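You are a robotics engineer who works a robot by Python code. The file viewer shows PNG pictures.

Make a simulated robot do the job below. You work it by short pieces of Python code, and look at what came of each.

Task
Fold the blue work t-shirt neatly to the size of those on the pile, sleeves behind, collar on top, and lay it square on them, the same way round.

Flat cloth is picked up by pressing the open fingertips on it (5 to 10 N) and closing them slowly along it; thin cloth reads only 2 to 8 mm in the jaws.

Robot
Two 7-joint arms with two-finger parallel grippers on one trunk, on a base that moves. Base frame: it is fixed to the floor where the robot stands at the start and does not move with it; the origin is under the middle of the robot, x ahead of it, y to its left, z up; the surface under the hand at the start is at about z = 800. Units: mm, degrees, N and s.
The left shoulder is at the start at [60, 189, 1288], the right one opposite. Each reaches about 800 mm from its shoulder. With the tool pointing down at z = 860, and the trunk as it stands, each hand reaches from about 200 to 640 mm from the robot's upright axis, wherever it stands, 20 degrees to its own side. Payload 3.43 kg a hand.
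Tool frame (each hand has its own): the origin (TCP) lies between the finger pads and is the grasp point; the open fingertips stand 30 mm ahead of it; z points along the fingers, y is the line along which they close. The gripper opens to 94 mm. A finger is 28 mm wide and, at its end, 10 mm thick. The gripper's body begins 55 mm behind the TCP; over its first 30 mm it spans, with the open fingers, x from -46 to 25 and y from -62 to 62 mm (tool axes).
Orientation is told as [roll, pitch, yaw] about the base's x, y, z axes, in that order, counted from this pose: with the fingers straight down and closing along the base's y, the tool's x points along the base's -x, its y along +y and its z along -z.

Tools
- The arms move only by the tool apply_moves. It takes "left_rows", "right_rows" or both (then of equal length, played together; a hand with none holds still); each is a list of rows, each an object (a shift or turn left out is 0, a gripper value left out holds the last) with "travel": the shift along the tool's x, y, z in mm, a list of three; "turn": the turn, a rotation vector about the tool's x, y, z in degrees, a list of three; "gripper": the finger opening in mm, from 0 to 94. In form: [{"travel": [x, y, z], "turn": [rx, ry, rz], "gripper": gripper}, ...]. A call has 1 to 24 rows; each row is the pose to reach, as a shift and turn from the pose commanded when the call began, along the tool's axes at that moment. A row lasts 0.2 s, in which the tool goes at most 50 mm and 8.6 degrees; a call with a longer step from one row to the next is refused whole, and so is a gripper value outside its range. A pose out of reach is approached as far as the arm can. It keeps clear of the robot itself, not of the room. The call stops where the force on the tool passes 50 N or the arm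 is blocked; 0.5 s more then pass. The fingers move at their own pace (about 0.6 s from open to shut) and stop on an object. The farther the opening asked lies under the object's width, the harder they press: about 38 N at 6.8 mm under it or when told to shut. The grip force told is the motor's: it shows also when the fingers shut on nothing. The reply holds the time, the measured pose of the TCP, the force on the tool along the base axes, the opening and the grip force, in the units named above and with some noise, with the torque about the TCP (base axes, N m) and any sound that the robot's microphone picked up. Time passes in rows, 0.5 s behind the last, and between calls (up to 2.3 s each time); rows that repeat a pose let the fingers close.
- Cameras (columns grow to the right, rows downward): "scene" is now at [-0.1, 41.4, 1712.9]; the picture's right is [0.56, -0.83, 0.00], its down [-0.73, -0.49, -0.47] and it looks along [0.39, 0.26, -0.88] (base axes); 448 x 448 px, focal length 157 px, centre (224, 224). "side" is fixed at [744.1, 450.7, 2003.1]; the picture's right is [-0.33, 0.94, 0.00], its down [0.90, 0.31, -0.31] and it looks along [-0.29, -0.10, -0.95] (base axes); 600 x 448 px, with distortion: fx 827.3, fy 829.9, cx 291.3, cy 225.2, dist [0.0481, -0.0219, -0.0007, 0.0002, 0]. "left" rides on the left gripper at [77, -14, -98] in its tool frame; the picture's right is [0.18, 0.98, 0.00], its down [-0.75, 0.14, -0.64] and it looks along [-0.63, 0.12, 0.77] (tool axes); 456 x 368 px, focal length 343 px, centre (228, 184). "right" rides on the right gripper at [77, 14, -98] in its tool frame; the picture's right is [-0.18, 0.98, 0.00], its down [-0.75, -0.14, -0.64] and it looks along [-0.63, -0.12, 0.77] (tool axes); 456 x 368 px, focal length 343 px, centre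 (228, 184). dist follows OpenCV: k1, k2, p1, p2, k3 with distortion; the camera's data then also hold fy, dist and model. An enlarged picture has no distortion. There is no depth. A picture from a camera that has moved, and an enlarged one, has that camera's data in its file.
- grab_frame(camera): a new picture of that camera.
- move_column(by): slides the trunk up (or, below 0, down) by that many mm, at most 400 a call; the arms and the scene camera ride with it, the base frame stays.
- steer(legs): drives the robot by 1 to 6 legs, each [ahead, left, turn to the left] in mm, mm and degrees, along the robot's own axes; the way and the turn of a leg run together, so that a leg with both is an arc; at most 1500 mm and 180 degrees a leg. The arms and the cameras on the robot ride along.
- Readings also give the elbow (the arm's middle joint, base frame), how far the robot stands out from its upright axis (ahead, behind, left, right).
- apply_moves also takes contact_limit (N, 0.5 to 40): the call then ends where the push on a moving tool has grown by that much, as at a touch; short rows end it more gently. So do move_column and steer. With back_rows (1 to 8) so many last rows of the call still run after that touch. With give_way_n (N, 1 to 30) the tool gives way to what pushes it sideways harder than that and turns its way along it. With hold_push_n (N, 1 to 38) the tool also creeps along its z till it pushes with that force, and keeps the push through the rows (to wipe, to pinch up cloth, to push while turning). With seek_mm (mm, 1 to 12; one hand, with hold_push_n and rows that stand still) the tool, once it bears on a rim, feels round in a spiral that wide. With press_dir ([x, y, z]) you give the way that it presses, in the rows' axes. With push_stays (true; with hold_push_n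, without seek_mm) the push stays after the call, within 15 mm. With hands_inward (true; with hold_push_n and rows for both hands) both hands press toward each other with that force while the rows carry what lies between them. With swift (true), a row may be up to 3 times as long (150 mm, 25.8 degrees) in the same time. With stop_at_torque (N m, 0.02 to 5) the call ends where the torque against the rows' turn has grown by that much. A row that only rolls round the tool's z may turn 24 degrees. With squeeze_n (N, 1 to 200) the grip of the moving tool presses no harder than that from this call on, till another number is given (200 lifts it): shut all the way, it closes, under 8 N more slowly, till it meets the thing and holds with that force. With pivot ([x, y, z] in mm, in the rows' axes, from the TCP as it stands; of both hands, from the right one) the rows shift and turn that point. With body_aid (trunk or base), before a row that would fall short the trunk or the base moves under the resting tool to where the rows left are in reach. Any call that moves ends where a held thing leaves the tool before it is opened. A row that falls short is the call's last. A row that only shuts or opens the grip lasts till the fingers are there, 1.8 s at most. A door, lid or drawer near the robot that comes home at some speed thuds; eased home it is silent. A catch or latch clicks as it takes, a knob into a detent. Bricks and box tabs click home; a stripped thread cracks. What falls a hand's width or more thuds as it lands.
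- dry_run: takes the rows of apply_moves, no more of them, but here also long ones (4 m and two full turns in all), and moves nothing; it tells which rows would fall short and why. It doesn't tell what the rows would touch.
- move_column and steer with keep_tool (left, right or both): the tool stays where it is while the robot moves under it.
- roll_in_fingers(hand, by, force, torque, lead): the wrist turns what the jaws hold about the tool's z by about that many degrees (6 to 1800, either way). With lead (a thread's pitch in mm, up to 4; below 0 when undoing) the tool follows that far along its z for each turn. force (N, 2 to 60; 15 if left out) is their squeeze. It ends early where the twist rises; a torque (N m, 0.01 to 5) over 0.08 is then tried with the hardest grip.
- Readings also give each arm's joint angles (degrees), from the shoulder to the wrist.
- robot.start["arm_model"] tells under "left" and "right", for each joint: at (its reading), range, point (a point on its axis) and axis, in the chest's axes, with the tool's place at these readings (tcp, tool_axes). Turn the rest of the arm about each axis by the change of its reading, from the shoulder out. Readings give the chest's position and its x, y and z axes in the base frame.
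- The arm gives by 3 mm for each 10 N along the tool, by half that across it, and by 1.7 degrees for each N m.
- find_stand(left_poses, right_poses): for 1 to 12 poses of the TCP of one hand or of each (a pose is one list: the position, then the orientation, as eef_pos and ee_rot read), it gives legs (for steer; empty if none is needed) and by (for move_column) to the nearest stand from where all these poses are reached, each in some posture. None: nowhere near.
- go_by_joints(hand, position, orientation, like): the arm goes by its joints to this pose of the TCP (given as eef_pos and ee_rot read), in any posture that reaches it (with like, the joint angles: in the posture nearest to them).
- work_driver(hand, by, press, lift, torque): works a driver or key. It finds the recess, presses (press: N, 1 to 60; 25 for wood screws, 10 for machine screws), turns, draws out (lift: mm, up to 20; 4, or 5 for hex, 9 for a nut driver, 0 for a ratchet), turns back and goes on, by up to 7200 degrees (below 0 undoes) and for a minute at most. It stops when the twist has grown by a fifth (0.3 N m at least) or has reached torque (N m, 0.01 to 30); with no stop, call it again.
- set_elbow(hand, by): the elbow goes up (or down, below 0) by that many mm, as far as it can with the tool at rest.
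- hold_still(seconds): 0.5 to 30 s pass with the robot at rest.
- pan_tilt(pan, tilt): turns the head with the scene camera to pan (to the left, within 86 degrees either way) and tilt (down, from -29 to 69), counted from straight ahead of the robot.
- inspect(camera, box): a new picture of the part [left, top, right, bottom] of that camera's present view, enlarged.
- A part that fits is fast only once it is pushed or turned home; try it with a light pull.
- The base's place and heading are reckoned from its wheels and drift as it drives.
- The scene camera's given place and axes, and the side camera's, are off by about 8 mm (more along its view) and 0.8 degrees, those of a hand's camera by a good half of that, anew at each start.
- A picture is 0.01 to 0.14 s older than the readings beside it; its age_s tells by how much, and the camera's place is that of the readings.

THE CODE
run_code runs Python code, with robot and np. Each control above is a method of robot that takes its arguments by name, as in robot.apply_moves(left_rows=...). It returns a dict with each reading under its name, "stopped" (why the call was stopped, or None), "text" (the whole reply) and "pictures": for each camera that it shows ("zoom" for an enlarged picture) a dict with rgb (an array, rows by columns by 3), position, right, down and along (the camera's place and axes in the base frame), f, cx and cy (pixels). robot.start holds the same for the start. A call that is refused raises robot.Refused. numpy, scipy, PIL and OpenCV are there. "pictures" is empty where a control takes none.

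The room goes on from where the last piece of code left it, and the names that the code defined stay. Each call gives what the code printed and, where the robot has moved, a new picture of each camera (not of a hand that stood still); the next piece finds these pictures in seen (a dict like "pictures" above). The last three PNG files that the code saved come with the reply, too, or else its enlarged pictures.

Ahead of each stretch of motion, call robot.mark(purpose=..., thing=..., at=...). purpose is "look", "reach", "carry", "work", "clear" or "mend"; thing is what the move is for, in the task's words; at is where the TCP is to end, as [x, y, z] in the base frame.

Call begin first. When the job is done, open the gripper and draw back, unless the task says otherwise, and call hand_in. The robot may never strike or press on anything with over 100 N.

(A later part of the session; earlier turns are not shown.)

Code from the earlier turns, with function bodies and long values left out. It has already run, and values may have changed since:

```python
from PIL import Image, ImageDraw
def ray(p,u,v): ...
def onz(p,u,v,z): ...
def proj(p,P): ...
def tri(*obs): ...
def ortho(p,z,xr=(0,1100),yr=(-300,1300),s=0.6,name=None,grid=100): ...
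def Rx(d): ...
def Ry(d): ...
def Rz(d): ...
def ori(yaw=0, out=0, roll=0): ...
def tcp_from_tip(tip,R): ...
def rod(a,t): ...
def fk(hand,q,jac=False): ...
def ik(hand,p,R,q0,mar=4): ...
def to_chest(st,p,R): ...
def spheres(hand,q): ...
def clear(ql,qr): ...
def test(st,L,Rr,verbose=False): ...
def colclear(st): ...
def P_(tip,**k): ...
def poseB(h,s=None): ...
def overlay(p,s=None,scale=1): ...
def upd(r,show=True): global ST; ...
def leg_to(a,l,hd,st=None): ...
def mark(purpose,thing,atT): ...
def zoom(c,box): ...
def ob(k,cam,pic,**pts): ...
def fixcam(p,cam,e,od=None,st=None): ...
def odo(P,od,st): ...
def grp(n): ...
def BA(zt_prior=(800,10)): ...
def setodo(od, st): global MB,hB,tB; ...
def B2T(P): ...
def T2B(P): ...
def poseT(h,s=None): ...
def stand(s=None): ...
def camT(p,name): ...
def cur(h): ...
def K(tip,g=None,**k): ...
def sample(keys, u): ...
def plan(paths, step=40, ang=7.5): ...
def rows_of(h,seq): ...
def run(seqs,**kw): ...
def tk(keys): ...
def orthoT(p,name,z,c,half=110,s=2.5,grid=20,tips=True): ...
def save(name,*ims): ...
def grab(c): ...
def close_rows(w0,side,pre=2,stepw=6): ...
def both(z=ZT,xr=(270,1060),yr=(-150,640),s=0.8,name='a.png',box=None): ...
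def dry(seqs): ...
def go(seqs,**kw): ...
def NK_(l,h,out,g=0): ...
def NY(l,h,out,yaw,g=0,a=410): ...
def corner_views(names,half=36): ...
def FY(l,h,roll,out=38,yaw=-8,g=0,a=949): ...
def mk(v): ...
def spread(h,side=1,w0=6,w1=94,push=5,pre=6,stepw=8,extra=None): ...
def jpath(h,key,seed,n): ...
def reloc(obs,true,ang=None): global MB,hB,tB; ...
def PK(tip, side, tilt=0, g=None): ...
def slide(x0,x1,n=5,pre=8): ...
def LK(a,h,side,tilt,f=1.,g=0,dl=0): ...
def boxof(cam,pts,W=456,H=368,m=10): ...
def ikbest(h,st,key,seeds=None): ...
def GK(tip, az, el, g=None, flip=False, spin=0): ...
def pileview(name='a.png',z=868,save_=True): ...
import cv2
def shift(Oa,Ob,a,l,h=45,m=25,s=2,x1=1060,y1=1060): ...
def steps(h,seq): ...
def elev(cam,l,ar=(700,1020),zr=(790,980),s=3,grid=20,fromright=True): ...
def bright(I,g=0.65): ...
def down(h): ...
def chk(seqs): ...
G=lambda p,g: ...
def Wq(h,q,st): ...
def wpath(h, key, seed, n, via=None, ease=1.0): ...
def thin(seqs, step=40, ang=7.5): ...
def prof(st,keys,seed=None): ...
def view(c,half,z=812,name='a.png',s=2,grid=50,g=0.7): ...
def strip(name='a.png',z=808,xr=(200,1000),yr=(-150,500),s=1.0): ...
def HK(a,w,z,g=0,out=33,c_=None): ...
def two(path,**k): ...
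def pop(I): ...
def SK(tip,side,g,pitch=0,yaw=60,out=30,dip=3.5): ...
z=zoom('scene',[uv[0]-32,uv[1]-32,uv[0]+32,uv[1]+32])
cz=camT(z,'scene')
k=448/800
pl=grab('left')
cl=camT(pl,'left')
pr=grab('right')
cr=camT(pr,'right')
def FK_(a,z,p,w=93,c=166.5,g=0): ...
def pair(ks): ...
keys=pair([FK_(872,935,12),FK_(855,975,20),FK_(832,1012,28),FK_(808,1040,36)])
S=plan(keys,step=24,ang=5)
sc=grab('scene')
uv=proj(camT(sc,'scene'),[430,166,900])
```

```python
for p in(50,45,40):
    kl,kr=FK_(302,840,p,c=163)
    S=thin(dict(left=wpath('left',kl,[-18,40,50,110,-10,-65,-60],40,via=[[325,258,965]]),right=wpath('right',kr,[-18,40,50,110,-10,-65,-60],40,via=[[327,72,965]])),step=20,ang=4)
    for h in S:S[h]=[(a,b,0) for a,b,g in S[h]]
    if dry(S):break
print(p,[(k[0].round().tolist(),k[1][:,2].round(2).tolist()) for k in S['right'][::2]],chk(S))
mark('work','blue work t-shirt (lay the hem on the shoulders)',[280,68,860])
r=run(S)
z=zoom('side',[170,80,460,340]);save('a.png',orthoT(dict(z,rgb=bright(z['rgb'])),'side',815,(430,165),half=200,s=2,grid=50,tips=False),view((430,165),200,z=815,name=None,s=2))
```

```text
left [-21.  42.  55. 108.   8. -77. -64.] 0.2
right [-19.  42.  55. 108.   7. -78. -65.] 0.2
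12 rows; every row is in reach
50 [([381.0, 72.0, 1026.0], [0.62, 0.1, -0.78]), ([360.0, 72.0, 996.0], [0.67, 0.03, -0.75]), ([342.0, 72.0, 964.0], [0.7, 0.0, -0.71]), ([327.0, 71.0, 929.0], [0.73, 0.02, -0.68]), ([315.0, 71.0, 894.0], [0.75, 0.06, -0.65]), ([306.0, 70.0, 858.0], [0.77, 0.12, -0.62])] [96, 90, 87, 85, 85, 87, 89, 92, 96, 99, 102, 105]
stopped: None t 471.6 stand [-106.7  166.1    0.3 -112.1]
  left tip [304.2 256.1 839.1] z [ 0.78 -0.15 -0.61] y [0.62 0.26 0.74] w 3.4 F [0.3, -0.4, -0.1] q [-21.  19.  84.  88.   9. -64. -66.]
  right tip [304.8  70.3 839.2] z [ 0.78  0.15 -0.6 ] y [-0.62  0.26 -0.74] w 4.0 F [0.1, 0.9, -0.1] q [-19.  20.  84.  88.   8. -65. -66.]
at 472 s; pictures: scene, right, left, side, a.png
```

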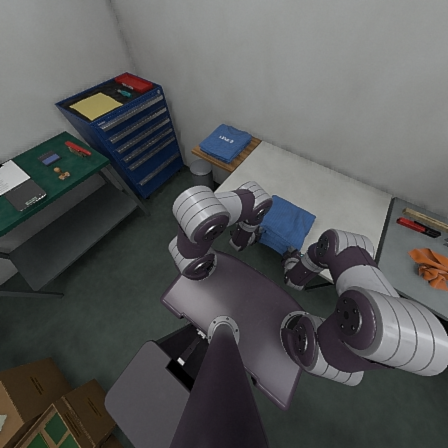

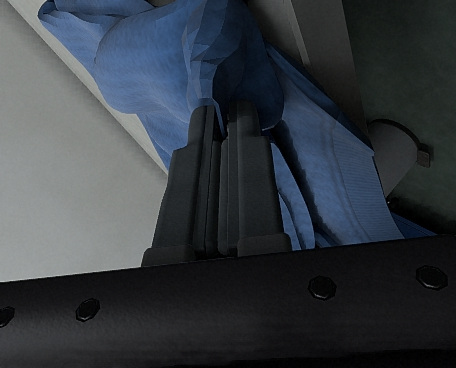

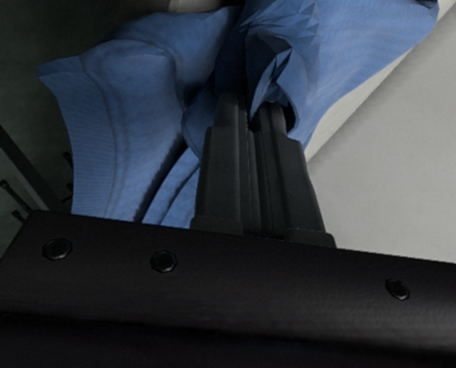

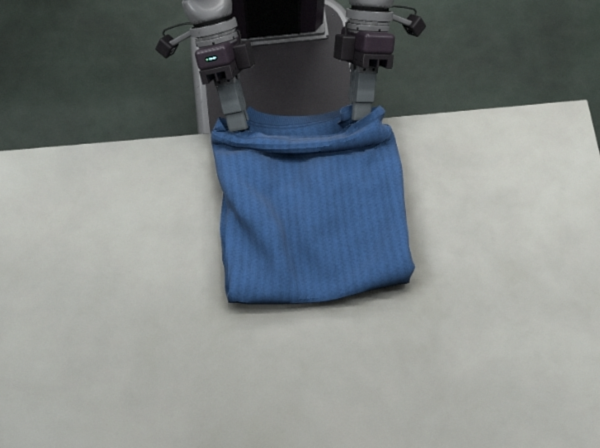

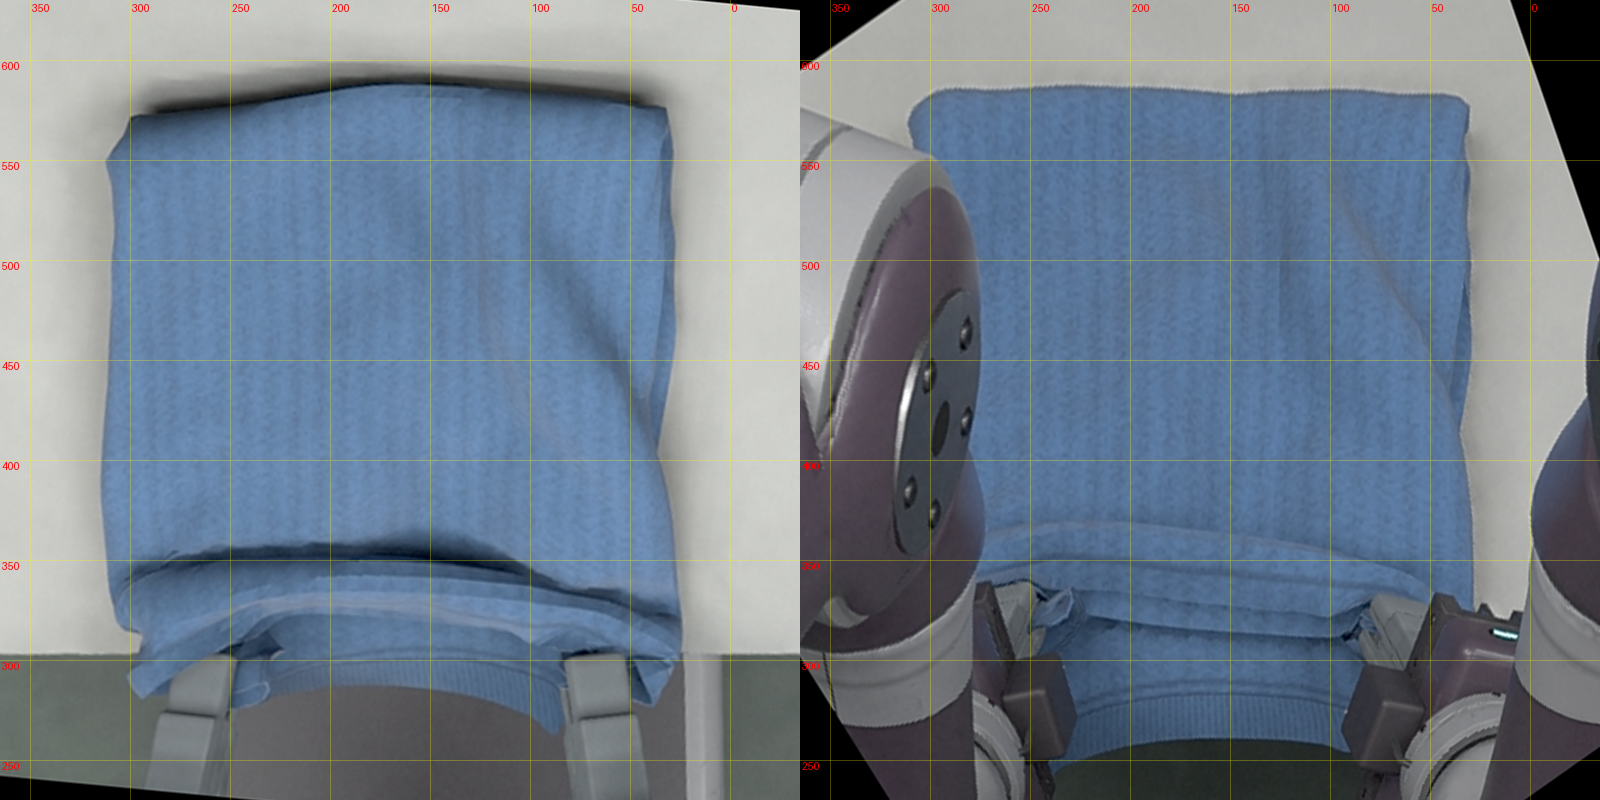

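```python
mark('clear','blue work t-shirt (hem)',[270,20,950])
S=pair([FK_(300,836,50,c=163,g=0),FK_(298,835,50,c=163,g=22),FK_(282,838,48,c=163,g=26),FK_(268,852,44,c=163,g=26),FK_(264,878,38,w=100,c=163,g=24),FK_(272,905,32,w=115,c=163,g=20),FK_(290,922,26,w=135,c=163,g=16)])
r=go(S)
z=zoom('side',[170,80,460,340]);save('a.png',orthoT(dict(z,rgb=bright(z['rgb'])),'side',815,(430,165),half=200,s=2,grid=50,tips=False),view((430,165),200,z=815,name=None,s=2))
```

```text
7 rows; every row is in reach
stopped: None t 474.5 stand [-106.8  166.1    0.3 -108.9]
  left tip [287.7 297.4 922.5] z [ 0.47 -0.15 -0.87] y [0.87 0.26 0.43] w 15.8 F [0.2, -0.5, 0.0] q [ -6.   2.  57. 115. -15. -24. -56.]
  right tip [289.3  27.5 922.1] z [ 0.47  0.15 -0.87] y [-0.87  0.26 -0.42] w 16.0 F [0.2, 0.7, -0.4] q [ -3.  -0.  59. 114. -19. -22. -54.]
at 474 s; pictures: scene, right, left, side, a.png
```

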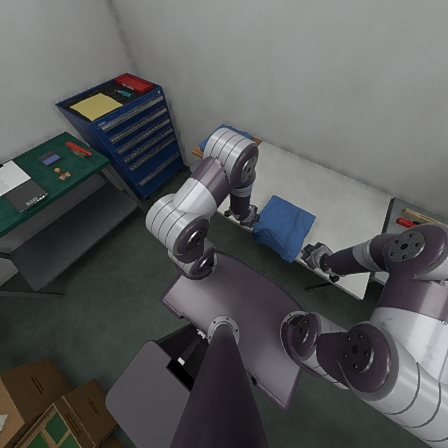

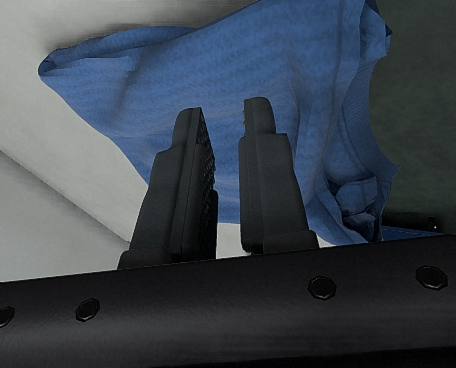

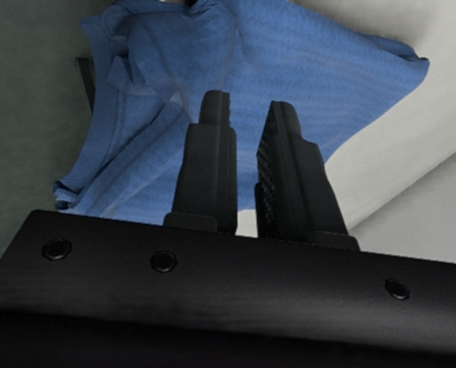

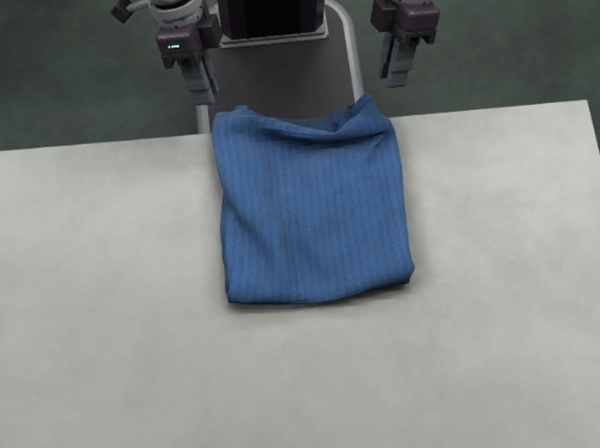

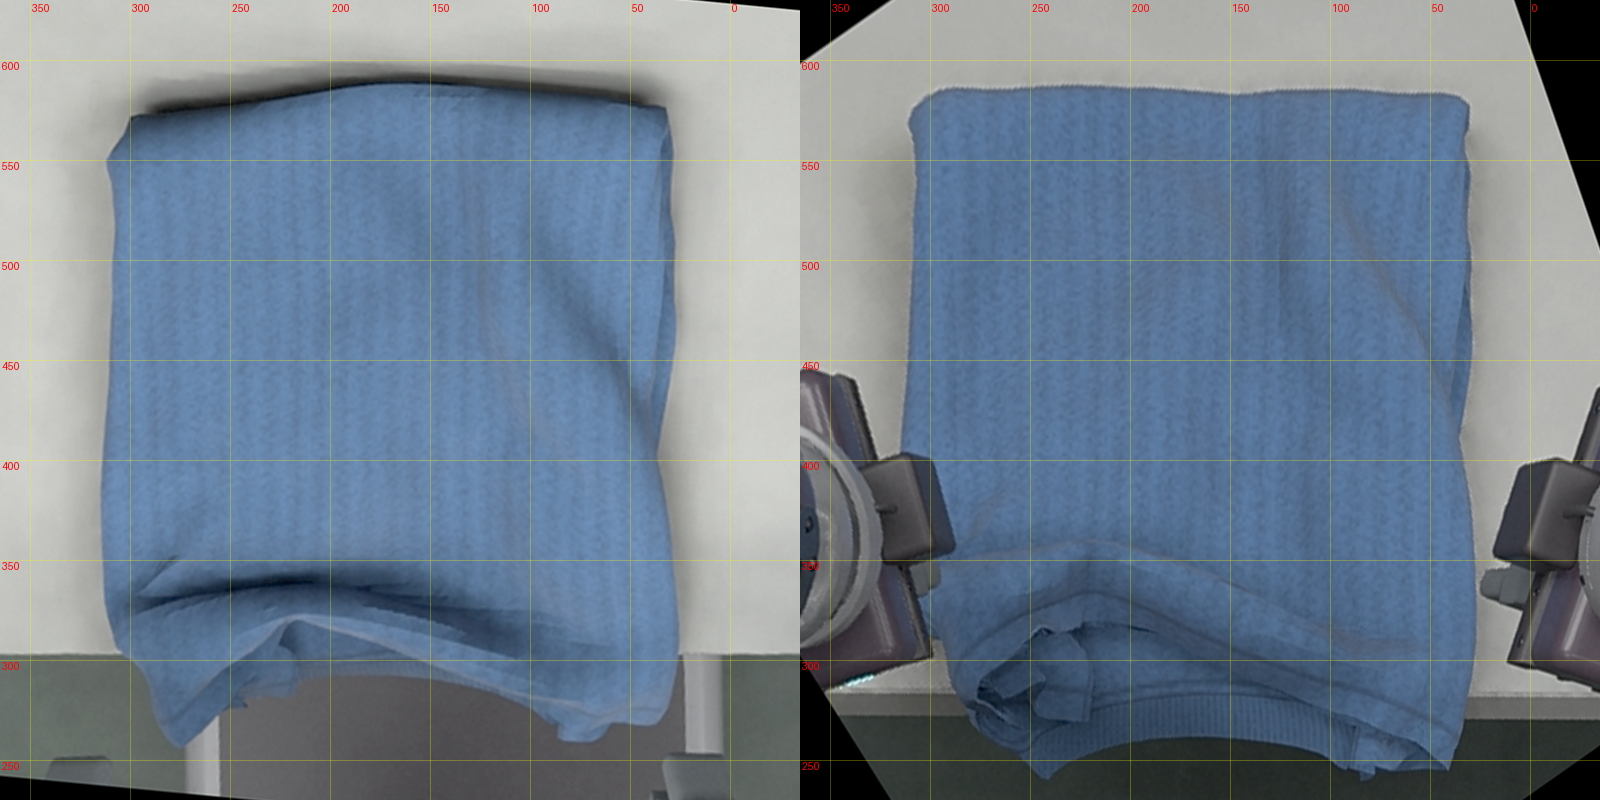

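```python
def EK(tip,side,el,spin=0,g=None,cam='near',az=0):
    # side grip: fingers point inward, el below level; spin turns the held cloth about l; az swings the fingers ahead
    R=ori(yaw=0 if cam=='near' else 180,roll=-side*(90-el))
    Rh=ori(yaw=0 if cam=='near' else 180,roll=-side*90)
    R=Rz(side*az)@Rx(side*el)@Ry(spin)@Rh
    return (np.array(tip,float),R,g)
for cam in('near','far'):
    print('==',cam,EK([0,0,0],-1,78,cam=cam)[1].round(2).tolist())
    st=stand()
    seq=[((340,50,810),78,0,0,st),((345,60,840),55,5,0,st),((360,60,900),25,25,5,st),((400,60,1000),15,65,8,st),((440,60,1090),15,90,10,st)]
    st2=np.array([335,826,0,-111.])
    seq+=[((700,720,1110),15,90,10,st2),((780,720,1070),15,115,12,st2),((860,720,970),15,150,14,st2),((900,720,885),17,180,14,st2)]
    sols=ikbest('right',st,EK(seq[0][0],-1,seq[0][1],cam=cam),seeds=[[0,40,30,90,j5,j6,j7] for j5 in(-140,-70,0,70,140) for j6 in(-30,30) for j7 in(-140,-50,50,140)])
    for q in sols:
        print(' start',q.round())
        if q[5]>0:continue
        for tip,el,sp,az,s_ in seq:
            q,e=ik('right',*to_chest(s_,*tk([EK(tip,-1,el,sp,cam=cam,az=az)])[0]),q);print('   ',tip,el,sp,q.round(),round(e))
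print(EK([0,0,0],-1,17,180,az=14)[1][:,2],EK([0,0,0],1,17,180,az=14)[1][:,2])
```

```text
== near [[-1.0, 0.0, 0.0], [0.0, 0.98, 0.21], [0.0, 0.21, -0.98]]
 start [  -3.   56.   13.   98. -136.  -17.  141.]
    (340, 50, 810) 78 0 [  -3.   56.   13.   98. -136.  -17.  141.] 0
    (345, 60, 840) 55 5 [   8.   54.   19.   91. -117.  -39.  119.] 0
    (360, 60, 900) 25 25 [  19.   63.   16.   86. -110.  -69.  131.] 0
    (400, 60, 1000) 15 65 [  19.   73.  -21.  111. -102.  -79.  168.] 26
    (440, 60, 1090) 15 90 [ 18.  62. -21. 132. -84. -79. 168.] 122
    (700, 720, 1110) 15 90 [  30.   41.   -2.  143. -102.  -80.  168.] 54
    (780, 720, 1070) 15 115 [ 23.  55.  -6. 143. -81. -83. 168.] 117
    (860, 720, 970) 15 150 [ 19.  66.   6. 133. -62. -87. 168.] 208
    (900, 720, 885) 17 180 [ 22.  77.   6. 133. -56. -87. 168.] 294
 start [ -3.  64.  -4. 108.  47.  16. -42.]
== far [[1.0, -0.0, 0.0], [-0.0, -0.98, 0.21], [-0.0, -0.21, -0.98]]
 start [  -3.   57.   11.   99. -136.  -17.  -39.]
    (340, 50, 810) 78 0 [  -3.   57.   11.   99. -136.  -17.  -39.] 0
    (345, 60, 840) 55 5 [   8.   55.   17.   93. -116.  -39.  -61.] 0
    (360, 60, 900) 25 25 [  19.   64.   14.   87. -110.  -69.  -49.] 0
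    (400, 60, 1000) 15 65 [  19.   59.    7.   89. -106.  -81.   -1.] 0
    (440, 60, 1090) 15 90 [  18.   53.   -0.   89. -105.  -83.   38.] 0
    (700, 720, 1110) 15 90 [  28.   27.   11.  127. -111.  -80.   15.] 0
    (780, 720, 1070) 15 115 [  22.   41.    7.  113. -104.  -79.   44.] 0
    (860, 720, 970) 15 150 [ 18.  65.   3.  91. -99. -77.  81.] 0
    (900, 720, 885) 17 180 [  16.   84.   -2.   71. -100.  -76.  117.] 0
 start [ -3.  70. -16. 114.  48.  16. 137.]
[ 0.23  0.93 -0.29] [ 0.23 -0.93 -0.29]
at 474 s; pictures: none, as the robot has not moved
```

```python
import inspect as _ins
view((420,168),230,z=815,name='a.png',s=2)
sd=zoom('side',[100,0,420,260]);save('b.png',bright(sd['rgb'],0.7))
save('c.png',bright(grab('left')['rgb'],0.7),bright(grab('right')['rgb'],0.7))
print(stand(),cur('left')[0],cur('right')[0])
```

```text
[-106.83  166.14    0.29 -108.9 ] [287.73 297.43 922.46] [289.26  27.53 922.11]
at 474 s; pictures: a.png, b.png, c.png
```

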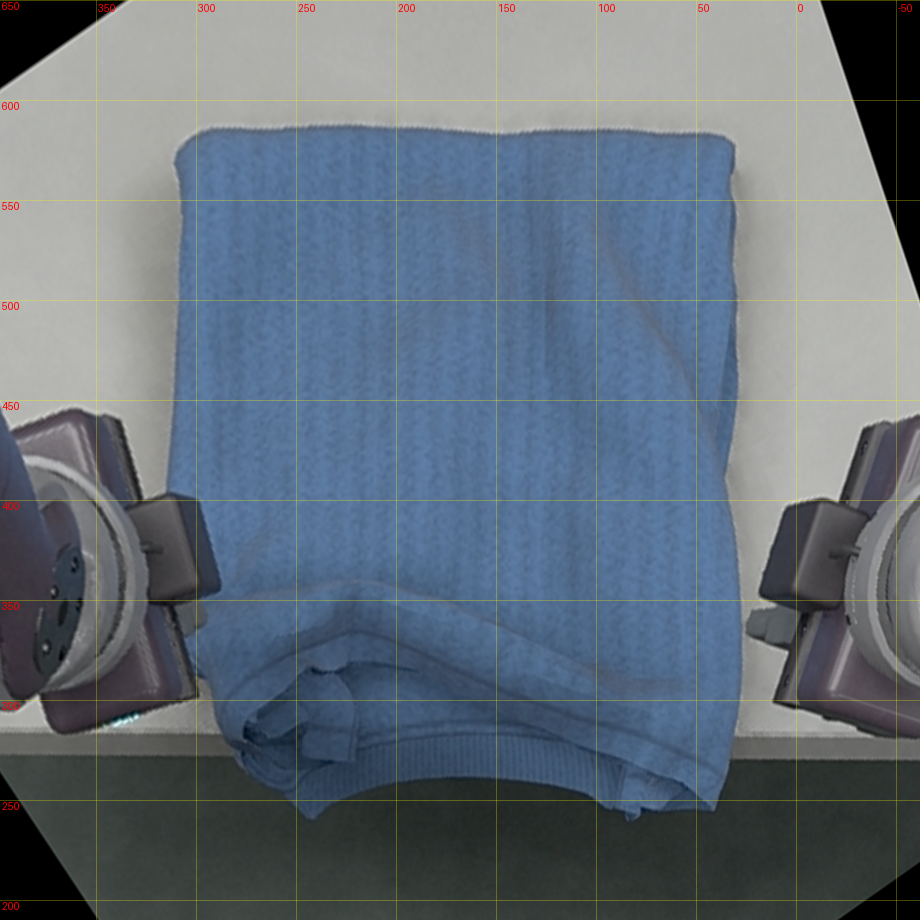

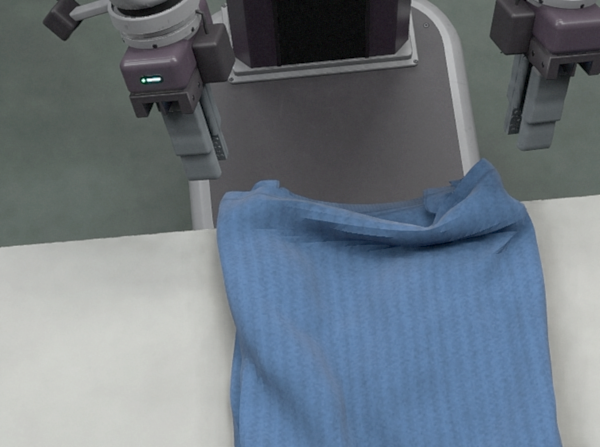

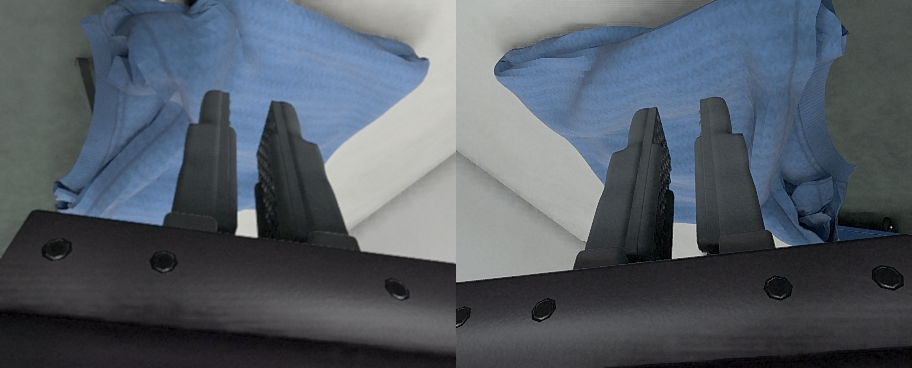

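```python
view((320,255),90,z=825,name=None)
A=view((320,255),90,z=825,name=None,s=4,grid=20);B=view((320,75),90,z=818,name=None,s=4,grid=20);save('a.png',A,B)
zl=zoom('left',[30,0,300,220]);zr=zoom('right',[200,0,456,250]);save('b.png',bright(zl['rgb'],0.7),bright(zr['rgb'],0.7))
sd=zoom('side',[200,80,410,190]);save('c.png',cv2.resize(bright(sd['rgb'],0.7),None,fx=1.6,fy=1.6,interpolation=cv2.INTER_CUBIC))
```

```text
at 474 s; pictures: a.png, b.png, c.png
```

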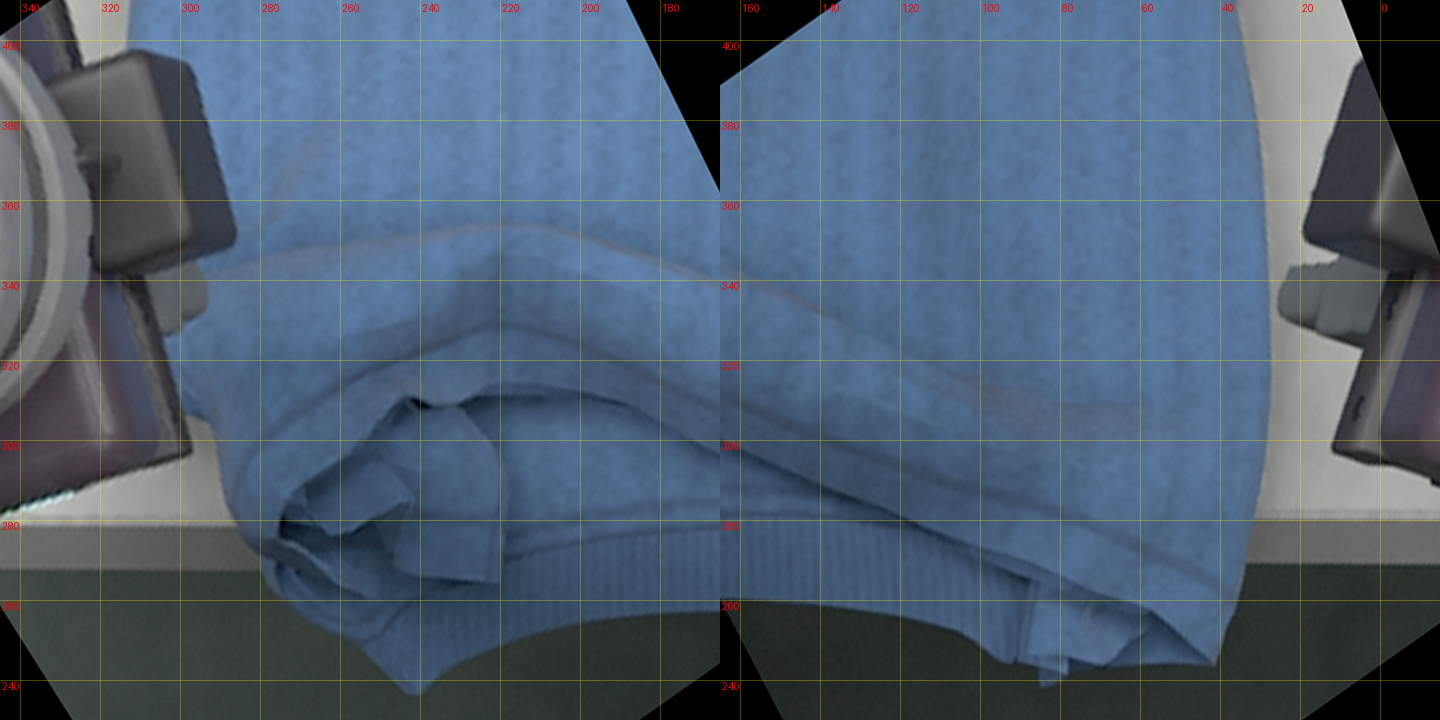

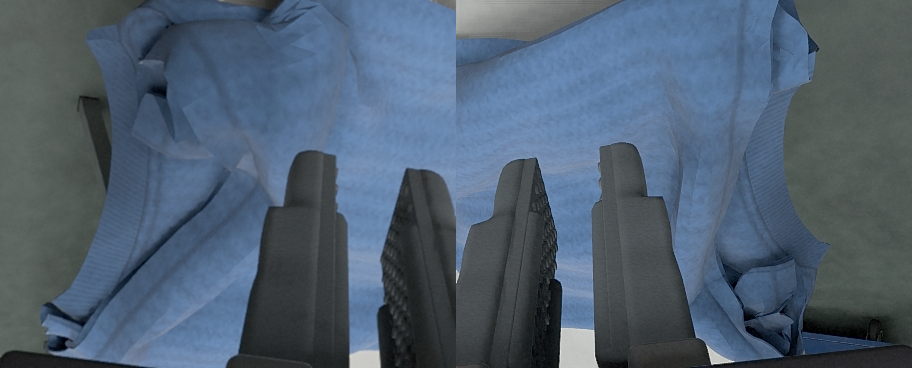

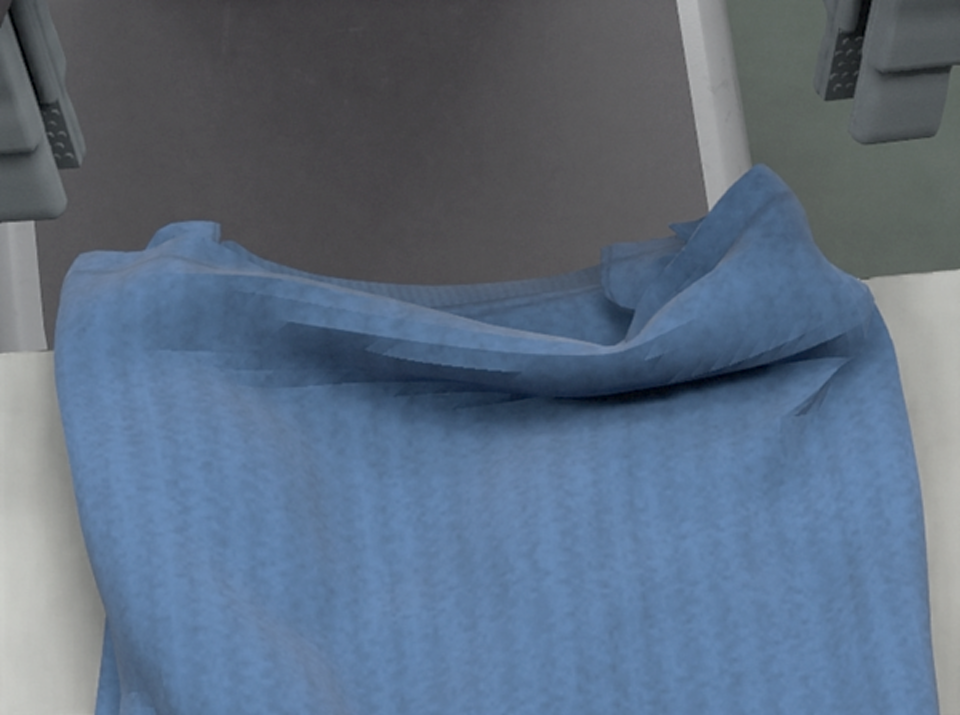

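```python
sc=grab('scene');uv=proj(camT(sc,'scene'),[[300,230,825]])[0];print(uv)
zs=zoom('scene',[uv[0]-22,uv[1]-22,uv[0]+22,uv[1]+22]);zd=zoom('side',[300,90,410,172]);zl=zoom('left',[40,0,250,170]);zr=zoom('right',[300,120,420,240])
def big(p,k):
    I=Image.fromarray(cv2.resize(bright(p['rgb'],0.7),None,fx=k,fy=k,interpolation=cv2.INTER_CUBIC));D=ImageDraw.Draw(I)
    H,W=p['rgb'].shape[:2]
    for u in range(0,W,50):D.line([(u*k,0),(u*k,8)],fill=(255,255,0));D.text((u*k+2,8),str(u),fill=(255,255,0))
    for v in range(0,H,50):D.line([(0,v*k),(8,v*k)],fill=(255,255,0));D.text((10,v*k),str(v),fill=(255,255,0))
    return np.array(I)
save('a.png',big(zs,2));save('b.png',big(zd,2));save('c.png',big(zl,2),big(zr,2))
print([p['rgb'].shape for p in(zs,zd,zl,zr)])
for n,p in(('scene',zs),('side',zd),('left',zl),('right',zr)):print(n,camT(p,n)['position'].round())
```

```text
[262.97 234.27]
[(448, 448, 3), (447, 600, 3), (368, 456, 3), (368, 456, 3)]
scene [-100.  205. 1607.]
side [ 861.   95. 2002.]
left [ 199.  379. 1008.]
right [ 205.  -58. 1009.]
at 474 s; pictures: a.png, b.png, c.png
```

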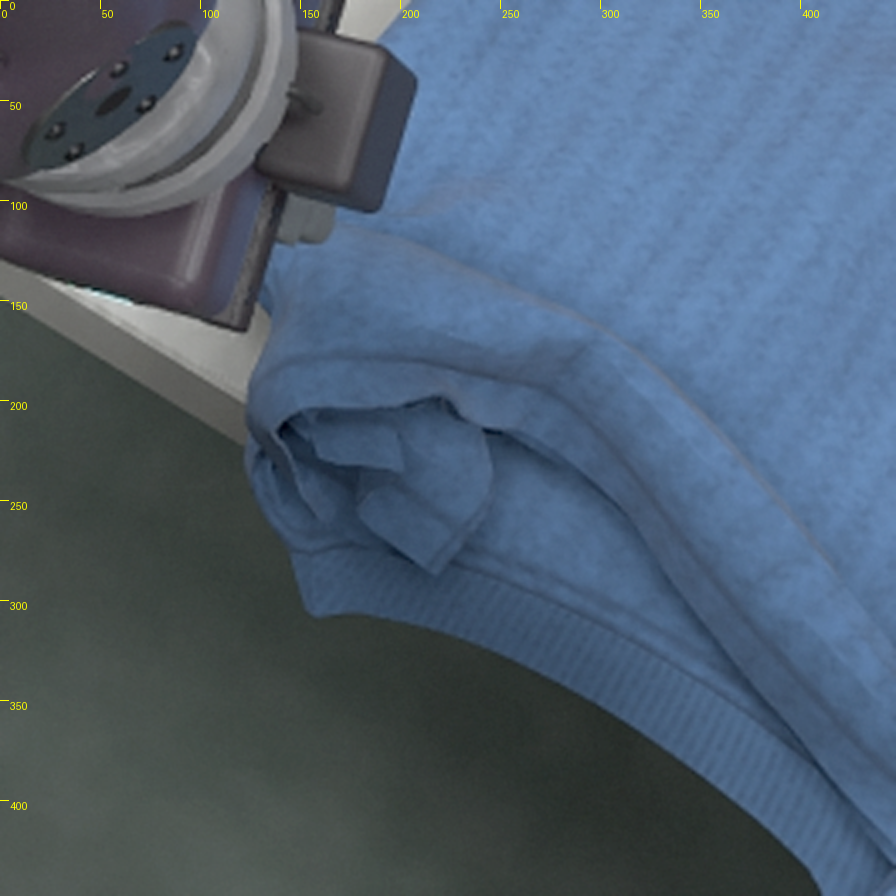

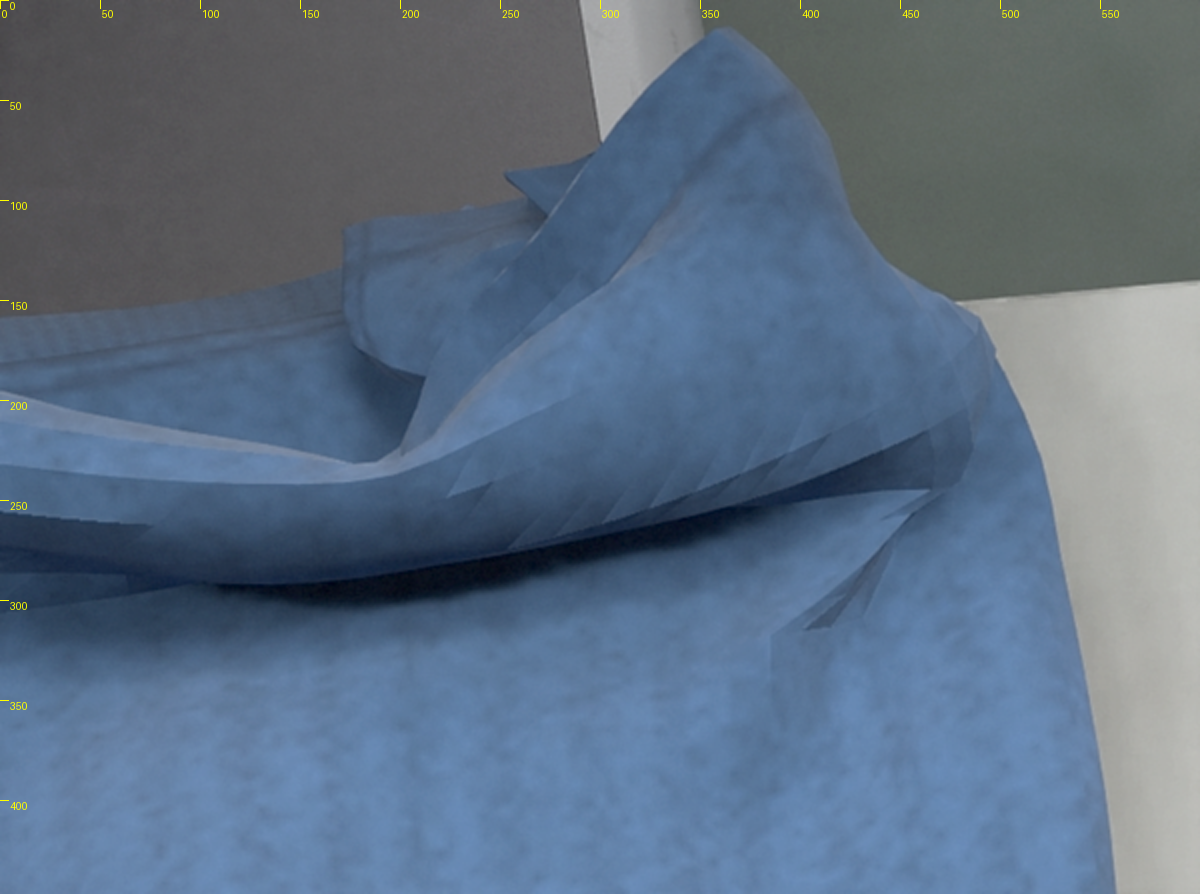

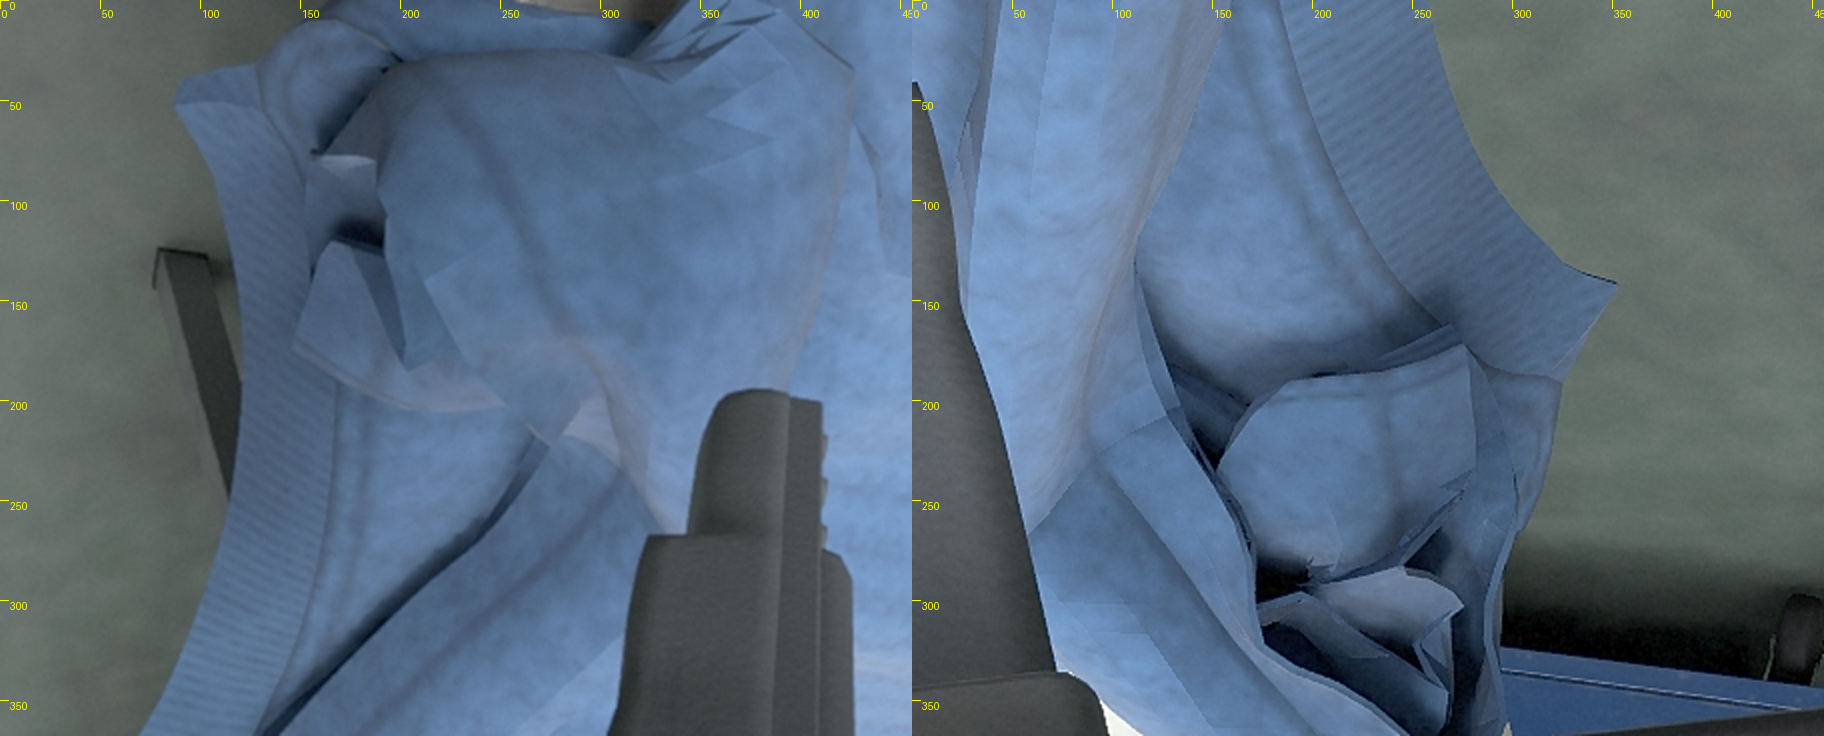

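```python
S,D_,L,R_=[camT(p,n) for n,p in(('scene',zs),('side',zd),('left',zl),('right',zr))]
def T(name,**o):
    cams=dict(S=S,D=D_,L=L,R=R_);P,e=tri(*[(cams[k],*v) for k,v in o.items()]);print(name,P.round(),e)
T('flap corner',S=(217,287),D=(172,113),L=(146,174),R=(276,173))
T('flap corner noD',S=(217,287),L=(146,174),R=(276,173))
T('collar peak',S=(155,307),L=(87,50))
T('hem stitch notch',S=(278,196),L=(310,236),R=(89,222))
T('hem stitch notch+D',S=(278,196),D=(192,230),L=(310,236),R=(89,222))
T('hem edge notch',S=(245,215),L=(274,222),R=(132,208))
T('corner peak',S=(140,213),D=(362,15),L=(188,85))
T('corner peak SD',S=(140,213),D=(362,15))
T('corner peak SL',S=(140,213),L=(188,85))
T('small corner',S=(201,235),D=(252,87),R=(275,303))
T('ridge back',S=(300,166),D=(190,290))
T('ridge back2',S=(190,116),D=(420,232),L=(415,110))
```

```text
flap corner [273. 219. 806.] [2.1, 4.8, 4.6, 1.7]
flap corner noD [271. 219. 809.] [2.2, 2.3, 1.5]
collar peak [252. 244. 787.] [0.6, 0.6]
hem stitch notch [323. 218. 832.] [2.6, 2.9, 1.0]
hem stitch notch+D [325. 218. 831.] [2.2, 2.6, 4.0, 0.9]
hem edge notch [310. 222. 826.] [6.3, 4.9, 4.3]
corner peak [268. 273. 840.] [3.3, 1.6, 4.4]
corner peak SD [270. 273. 841.] [0.6, 0.6]
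corner peak SL [265. 274. 845.] [3.4, 3.4]
small corner [279. 242. 835.] [1.9, 7.8, 9.1]
ridge back [347. 216. 833.] [1.7, 1.7]
ridge back2 [336. 279. 838.] [2.5, 2.9, 5.1]
at 474 s; pictures: none, as the robot has not moved
```

```python
def curve(pts,n=200):
    pts=np.array(pts,float);d=np.r_[0,np.cumsum(np.linalg.norm(np.diff(pts,axis=0),axis=1))];s=np.linspace(0,d[-1],n);return np.c_[np.interp(s,d,pts[:,0]),np.interp(s,d,pts[:,1])]
def cmatch(c1,p1,c2,p2):
    C=curve(p2)
    for p in p1:
        res=[tri((c1,*p),(c2,*q)) for q in C];i=int(np.argmin([np.sum(r[1]) for r in res]));print(p,res[i][0].round(),res[i][1],C[i].round())
print('edge S-L');cmatch(S,[(255,217),(275,227),(295,240),(312,257),(328,283),(345,310),(370,340)],L,[(274,222),(258,243),(243,262),(200,298),(130,366)])
print('stitch S-L');cmatch(S,[(278,196),(295,210),(312,230),(330,255),(360,295)],L,[(310,236),(290,258),(250,292),(200,332),(165,366)])
print('collar stitch S-L');cmatch(S,[(250,288),(280,302),(310,317),(350,342)],L,[(168,200),(167,250),(163,300),(140,350)])
zl2=zoom('left',[70,60,230,190]);zr2=zoom('right',[320,120,400,210]);save('c.png',big(zl2,2),big(zr2,2))
```

```text
edge S-L
(255, 217) [306. 223. 834.] [1.2, 1.2] [274. 222.]
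(275, 227) [313. 212. 821.] [1.2, 1.2] [274. 222.]
(295, 240) [321. 200. 807.] [0.5, 0.5] [274. 222.]
(312, 257) [319. 188. 804.] [0.0, 0.0] [260. 240.]
(328, 283) [308. 174. 810.] [0.0, 0.0] [227. 276.]
(345, 310) [298. 159. 811.] [0.0, 0.0] [196. 302.]
(370, 340) [292. 141. 809.] [0.0, 0.0] [170. 327.]
stitch S-L
(278, 196) [321. 219. 835.] [2.5, 2.5] [310. 236.]
(295, 210) [328. 208. 822.] [0.8, 0.8] [310. 236.]
(312, 230) [325. 195. 820.] [0.0, 0.0] [292. 256.]
(330, 255) [318. 181. 819.] [0.0, 0.0] [263. 281.]
(360, 295) [308. 157. 816.] [0.0, 0.0] [222. 315.]
collar stitch S-L
(250, 288) [275. 206. 823.] [0.0, 0.0] [167. 233.]
(280, 302) [279. 190. 820.] [0.0, 0.0] [166. 262.]
(310, 317) [282. 173. 816.] [0.0, 0.0] [164. 286.]
(350, 342) [291. 148. 797.] [0.0, 0.0] [164. 293.]
at 474 s; pictures: c.png
```

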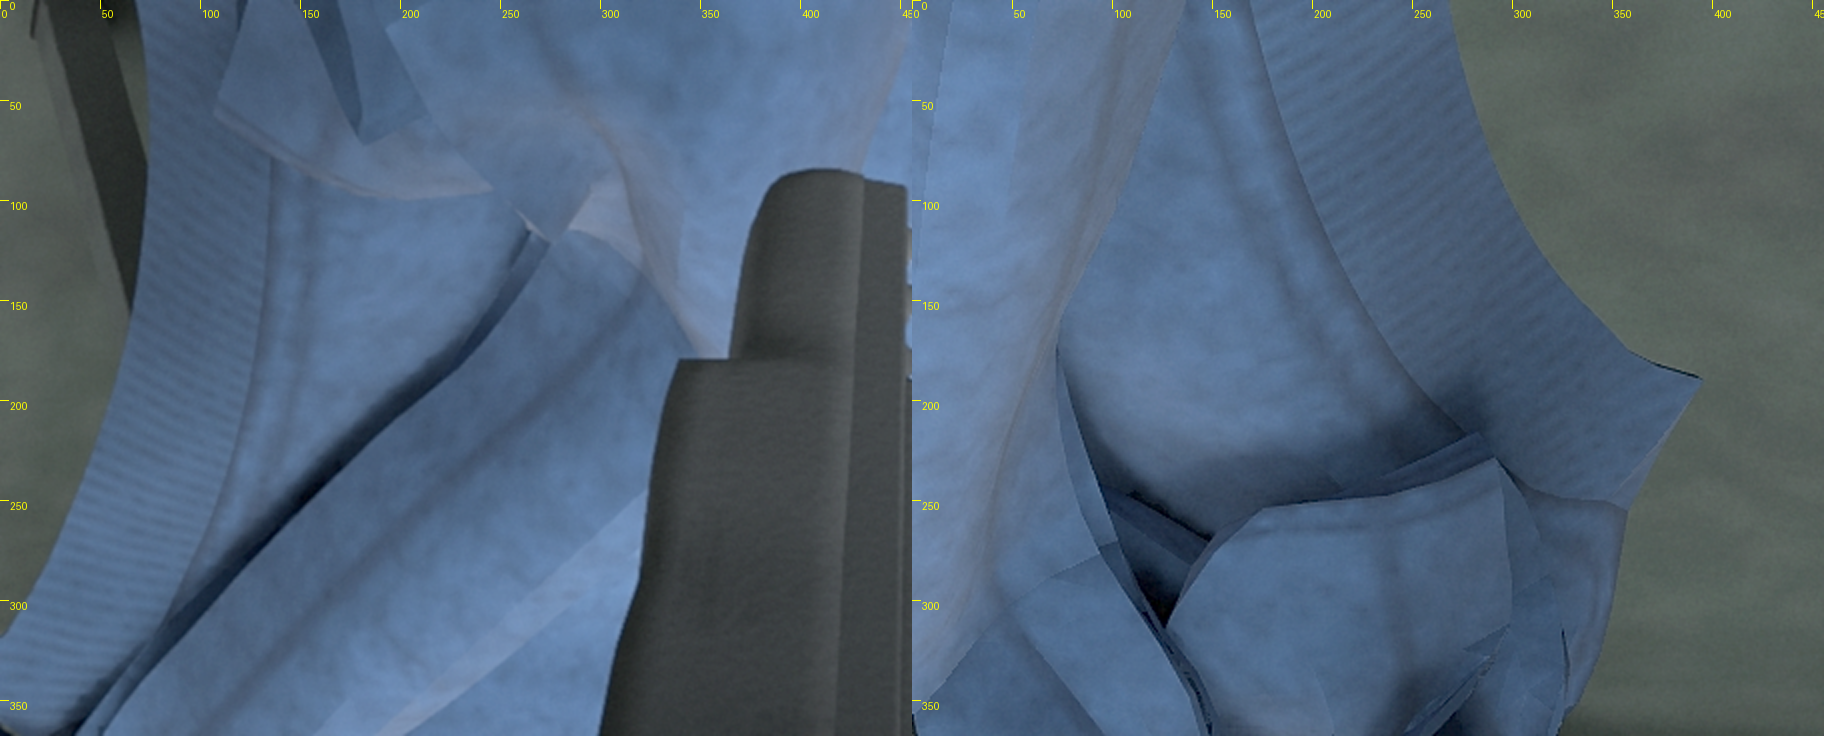

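```python
c=cur('left'); print(c[1].round(2))
def HK(edge,t,g,yaw=0):
    # left hand, closing along a, fingers tilted t ahead; 'edge' is the inner tip edge of the near finger
    R=Rz(yaw)@Ry(-t)@ori(yaw=90 if np.dot(ori(yaw=90)[:,1],c[1][:,1])>0 else -90)
    y=R[:,1]*np.sign(R[0,1]);return (np.array(edge,float)+y*g/2,R,g)
k1=HK((292,205,826),50,34);k2=HK((305,205,818.5),50,34);k3=HK((322,205,817),50,34)
print(k3[1].round(2),k3[0])
sq=plan({'left':[HK((275,235,865),44,30),k1]},step=35,ang=6);print(dry(sq),chk(sq));prof(stand(),{'left':[k1,k2,k3,HK((278,205,818),50,4)]})
```

```text
[[-0.16  0.87  0.47]
 [ 0.95  0.26 -0.15]
 [-0.25  0.43 -0.87]]
[[-0.    0.64  0.77]
 [ 1.    0.    0.  ]
 [-0.    0.77 -0.64]] [332.93 205.   830.02]
7 rows; every row is in reach
True [176, 163, 152, 141, 125, 115, 106]
l [303. 205. 839.] [-41.  25.  75.  86.  38. -54. -86.] e0 |  [106.  50.]
l [316. 205. 832.] [-39.  28.  74.  83.  37. -53. -87.] e0 |  [107.  63.]
l [333. 205. 830.] [-37.  29.  72.  81.  35. -52. -88.] e0 |  [103.  80.]
l [279. 205. 820.] [-45.  29.  77.  84.  40. -57. -82.] e0 |  [108.  27.]
at 474 s; pictures: scene, side
```

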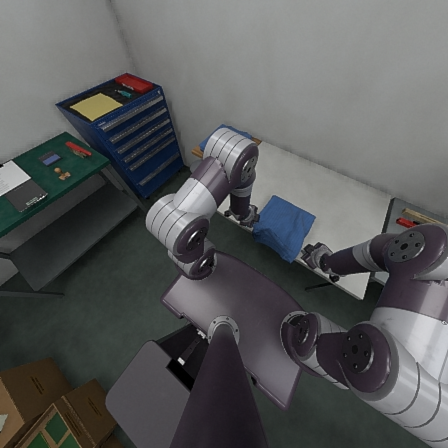

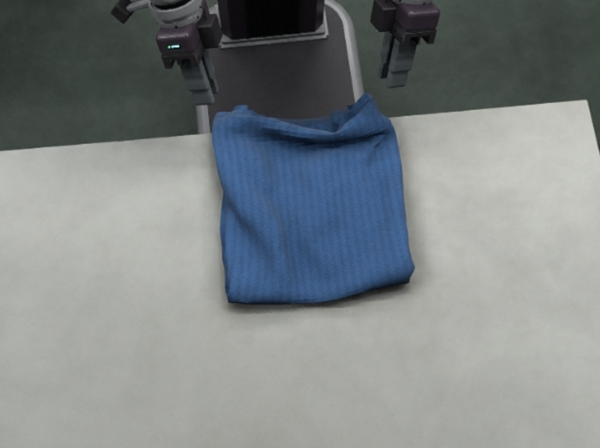

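```python
k1=HK((297,203,826),46,34)
sq=plan({'left':[HK((280,222,868),42,30),k1]},step=35,ang=6)
mark('reach','hem of the blue t-shirt',tcp_from_tip(*HK((322,203,817),46,34)[:2]));r=go(sq)
zl=zoom('left',[110,20,380,240]);sd=zoom('side',[270,70,410,175]);save('a.png',bright(zl['rgb'],0.7),bright(sd['rgb'],0.7))
```

```text
6 rows; every row is in reach
stopped: None t 476.6 stand [-106.7  166.1    0.3 -110.7]
  left tip [309.6 203.6 838.5] z [ 0.72  0.   -0.69] y [ 0.69 -0.    0.72] w 33.8 F [-0.1, -0.3, -0.3] q [-39.  27.  67.  91.  36. -50. -86.]
  right tip [289.   27.1 922.2] z [ 0.47  0.15 -0.87] y [-0.87  0.26 -0.42] w 16.0 F [-0.1, 0.9, -0.3] q [ -3.   1.  56. 115. -19. -23. -54.]
at 477 s; pictures: scene, left, side, a.png
```

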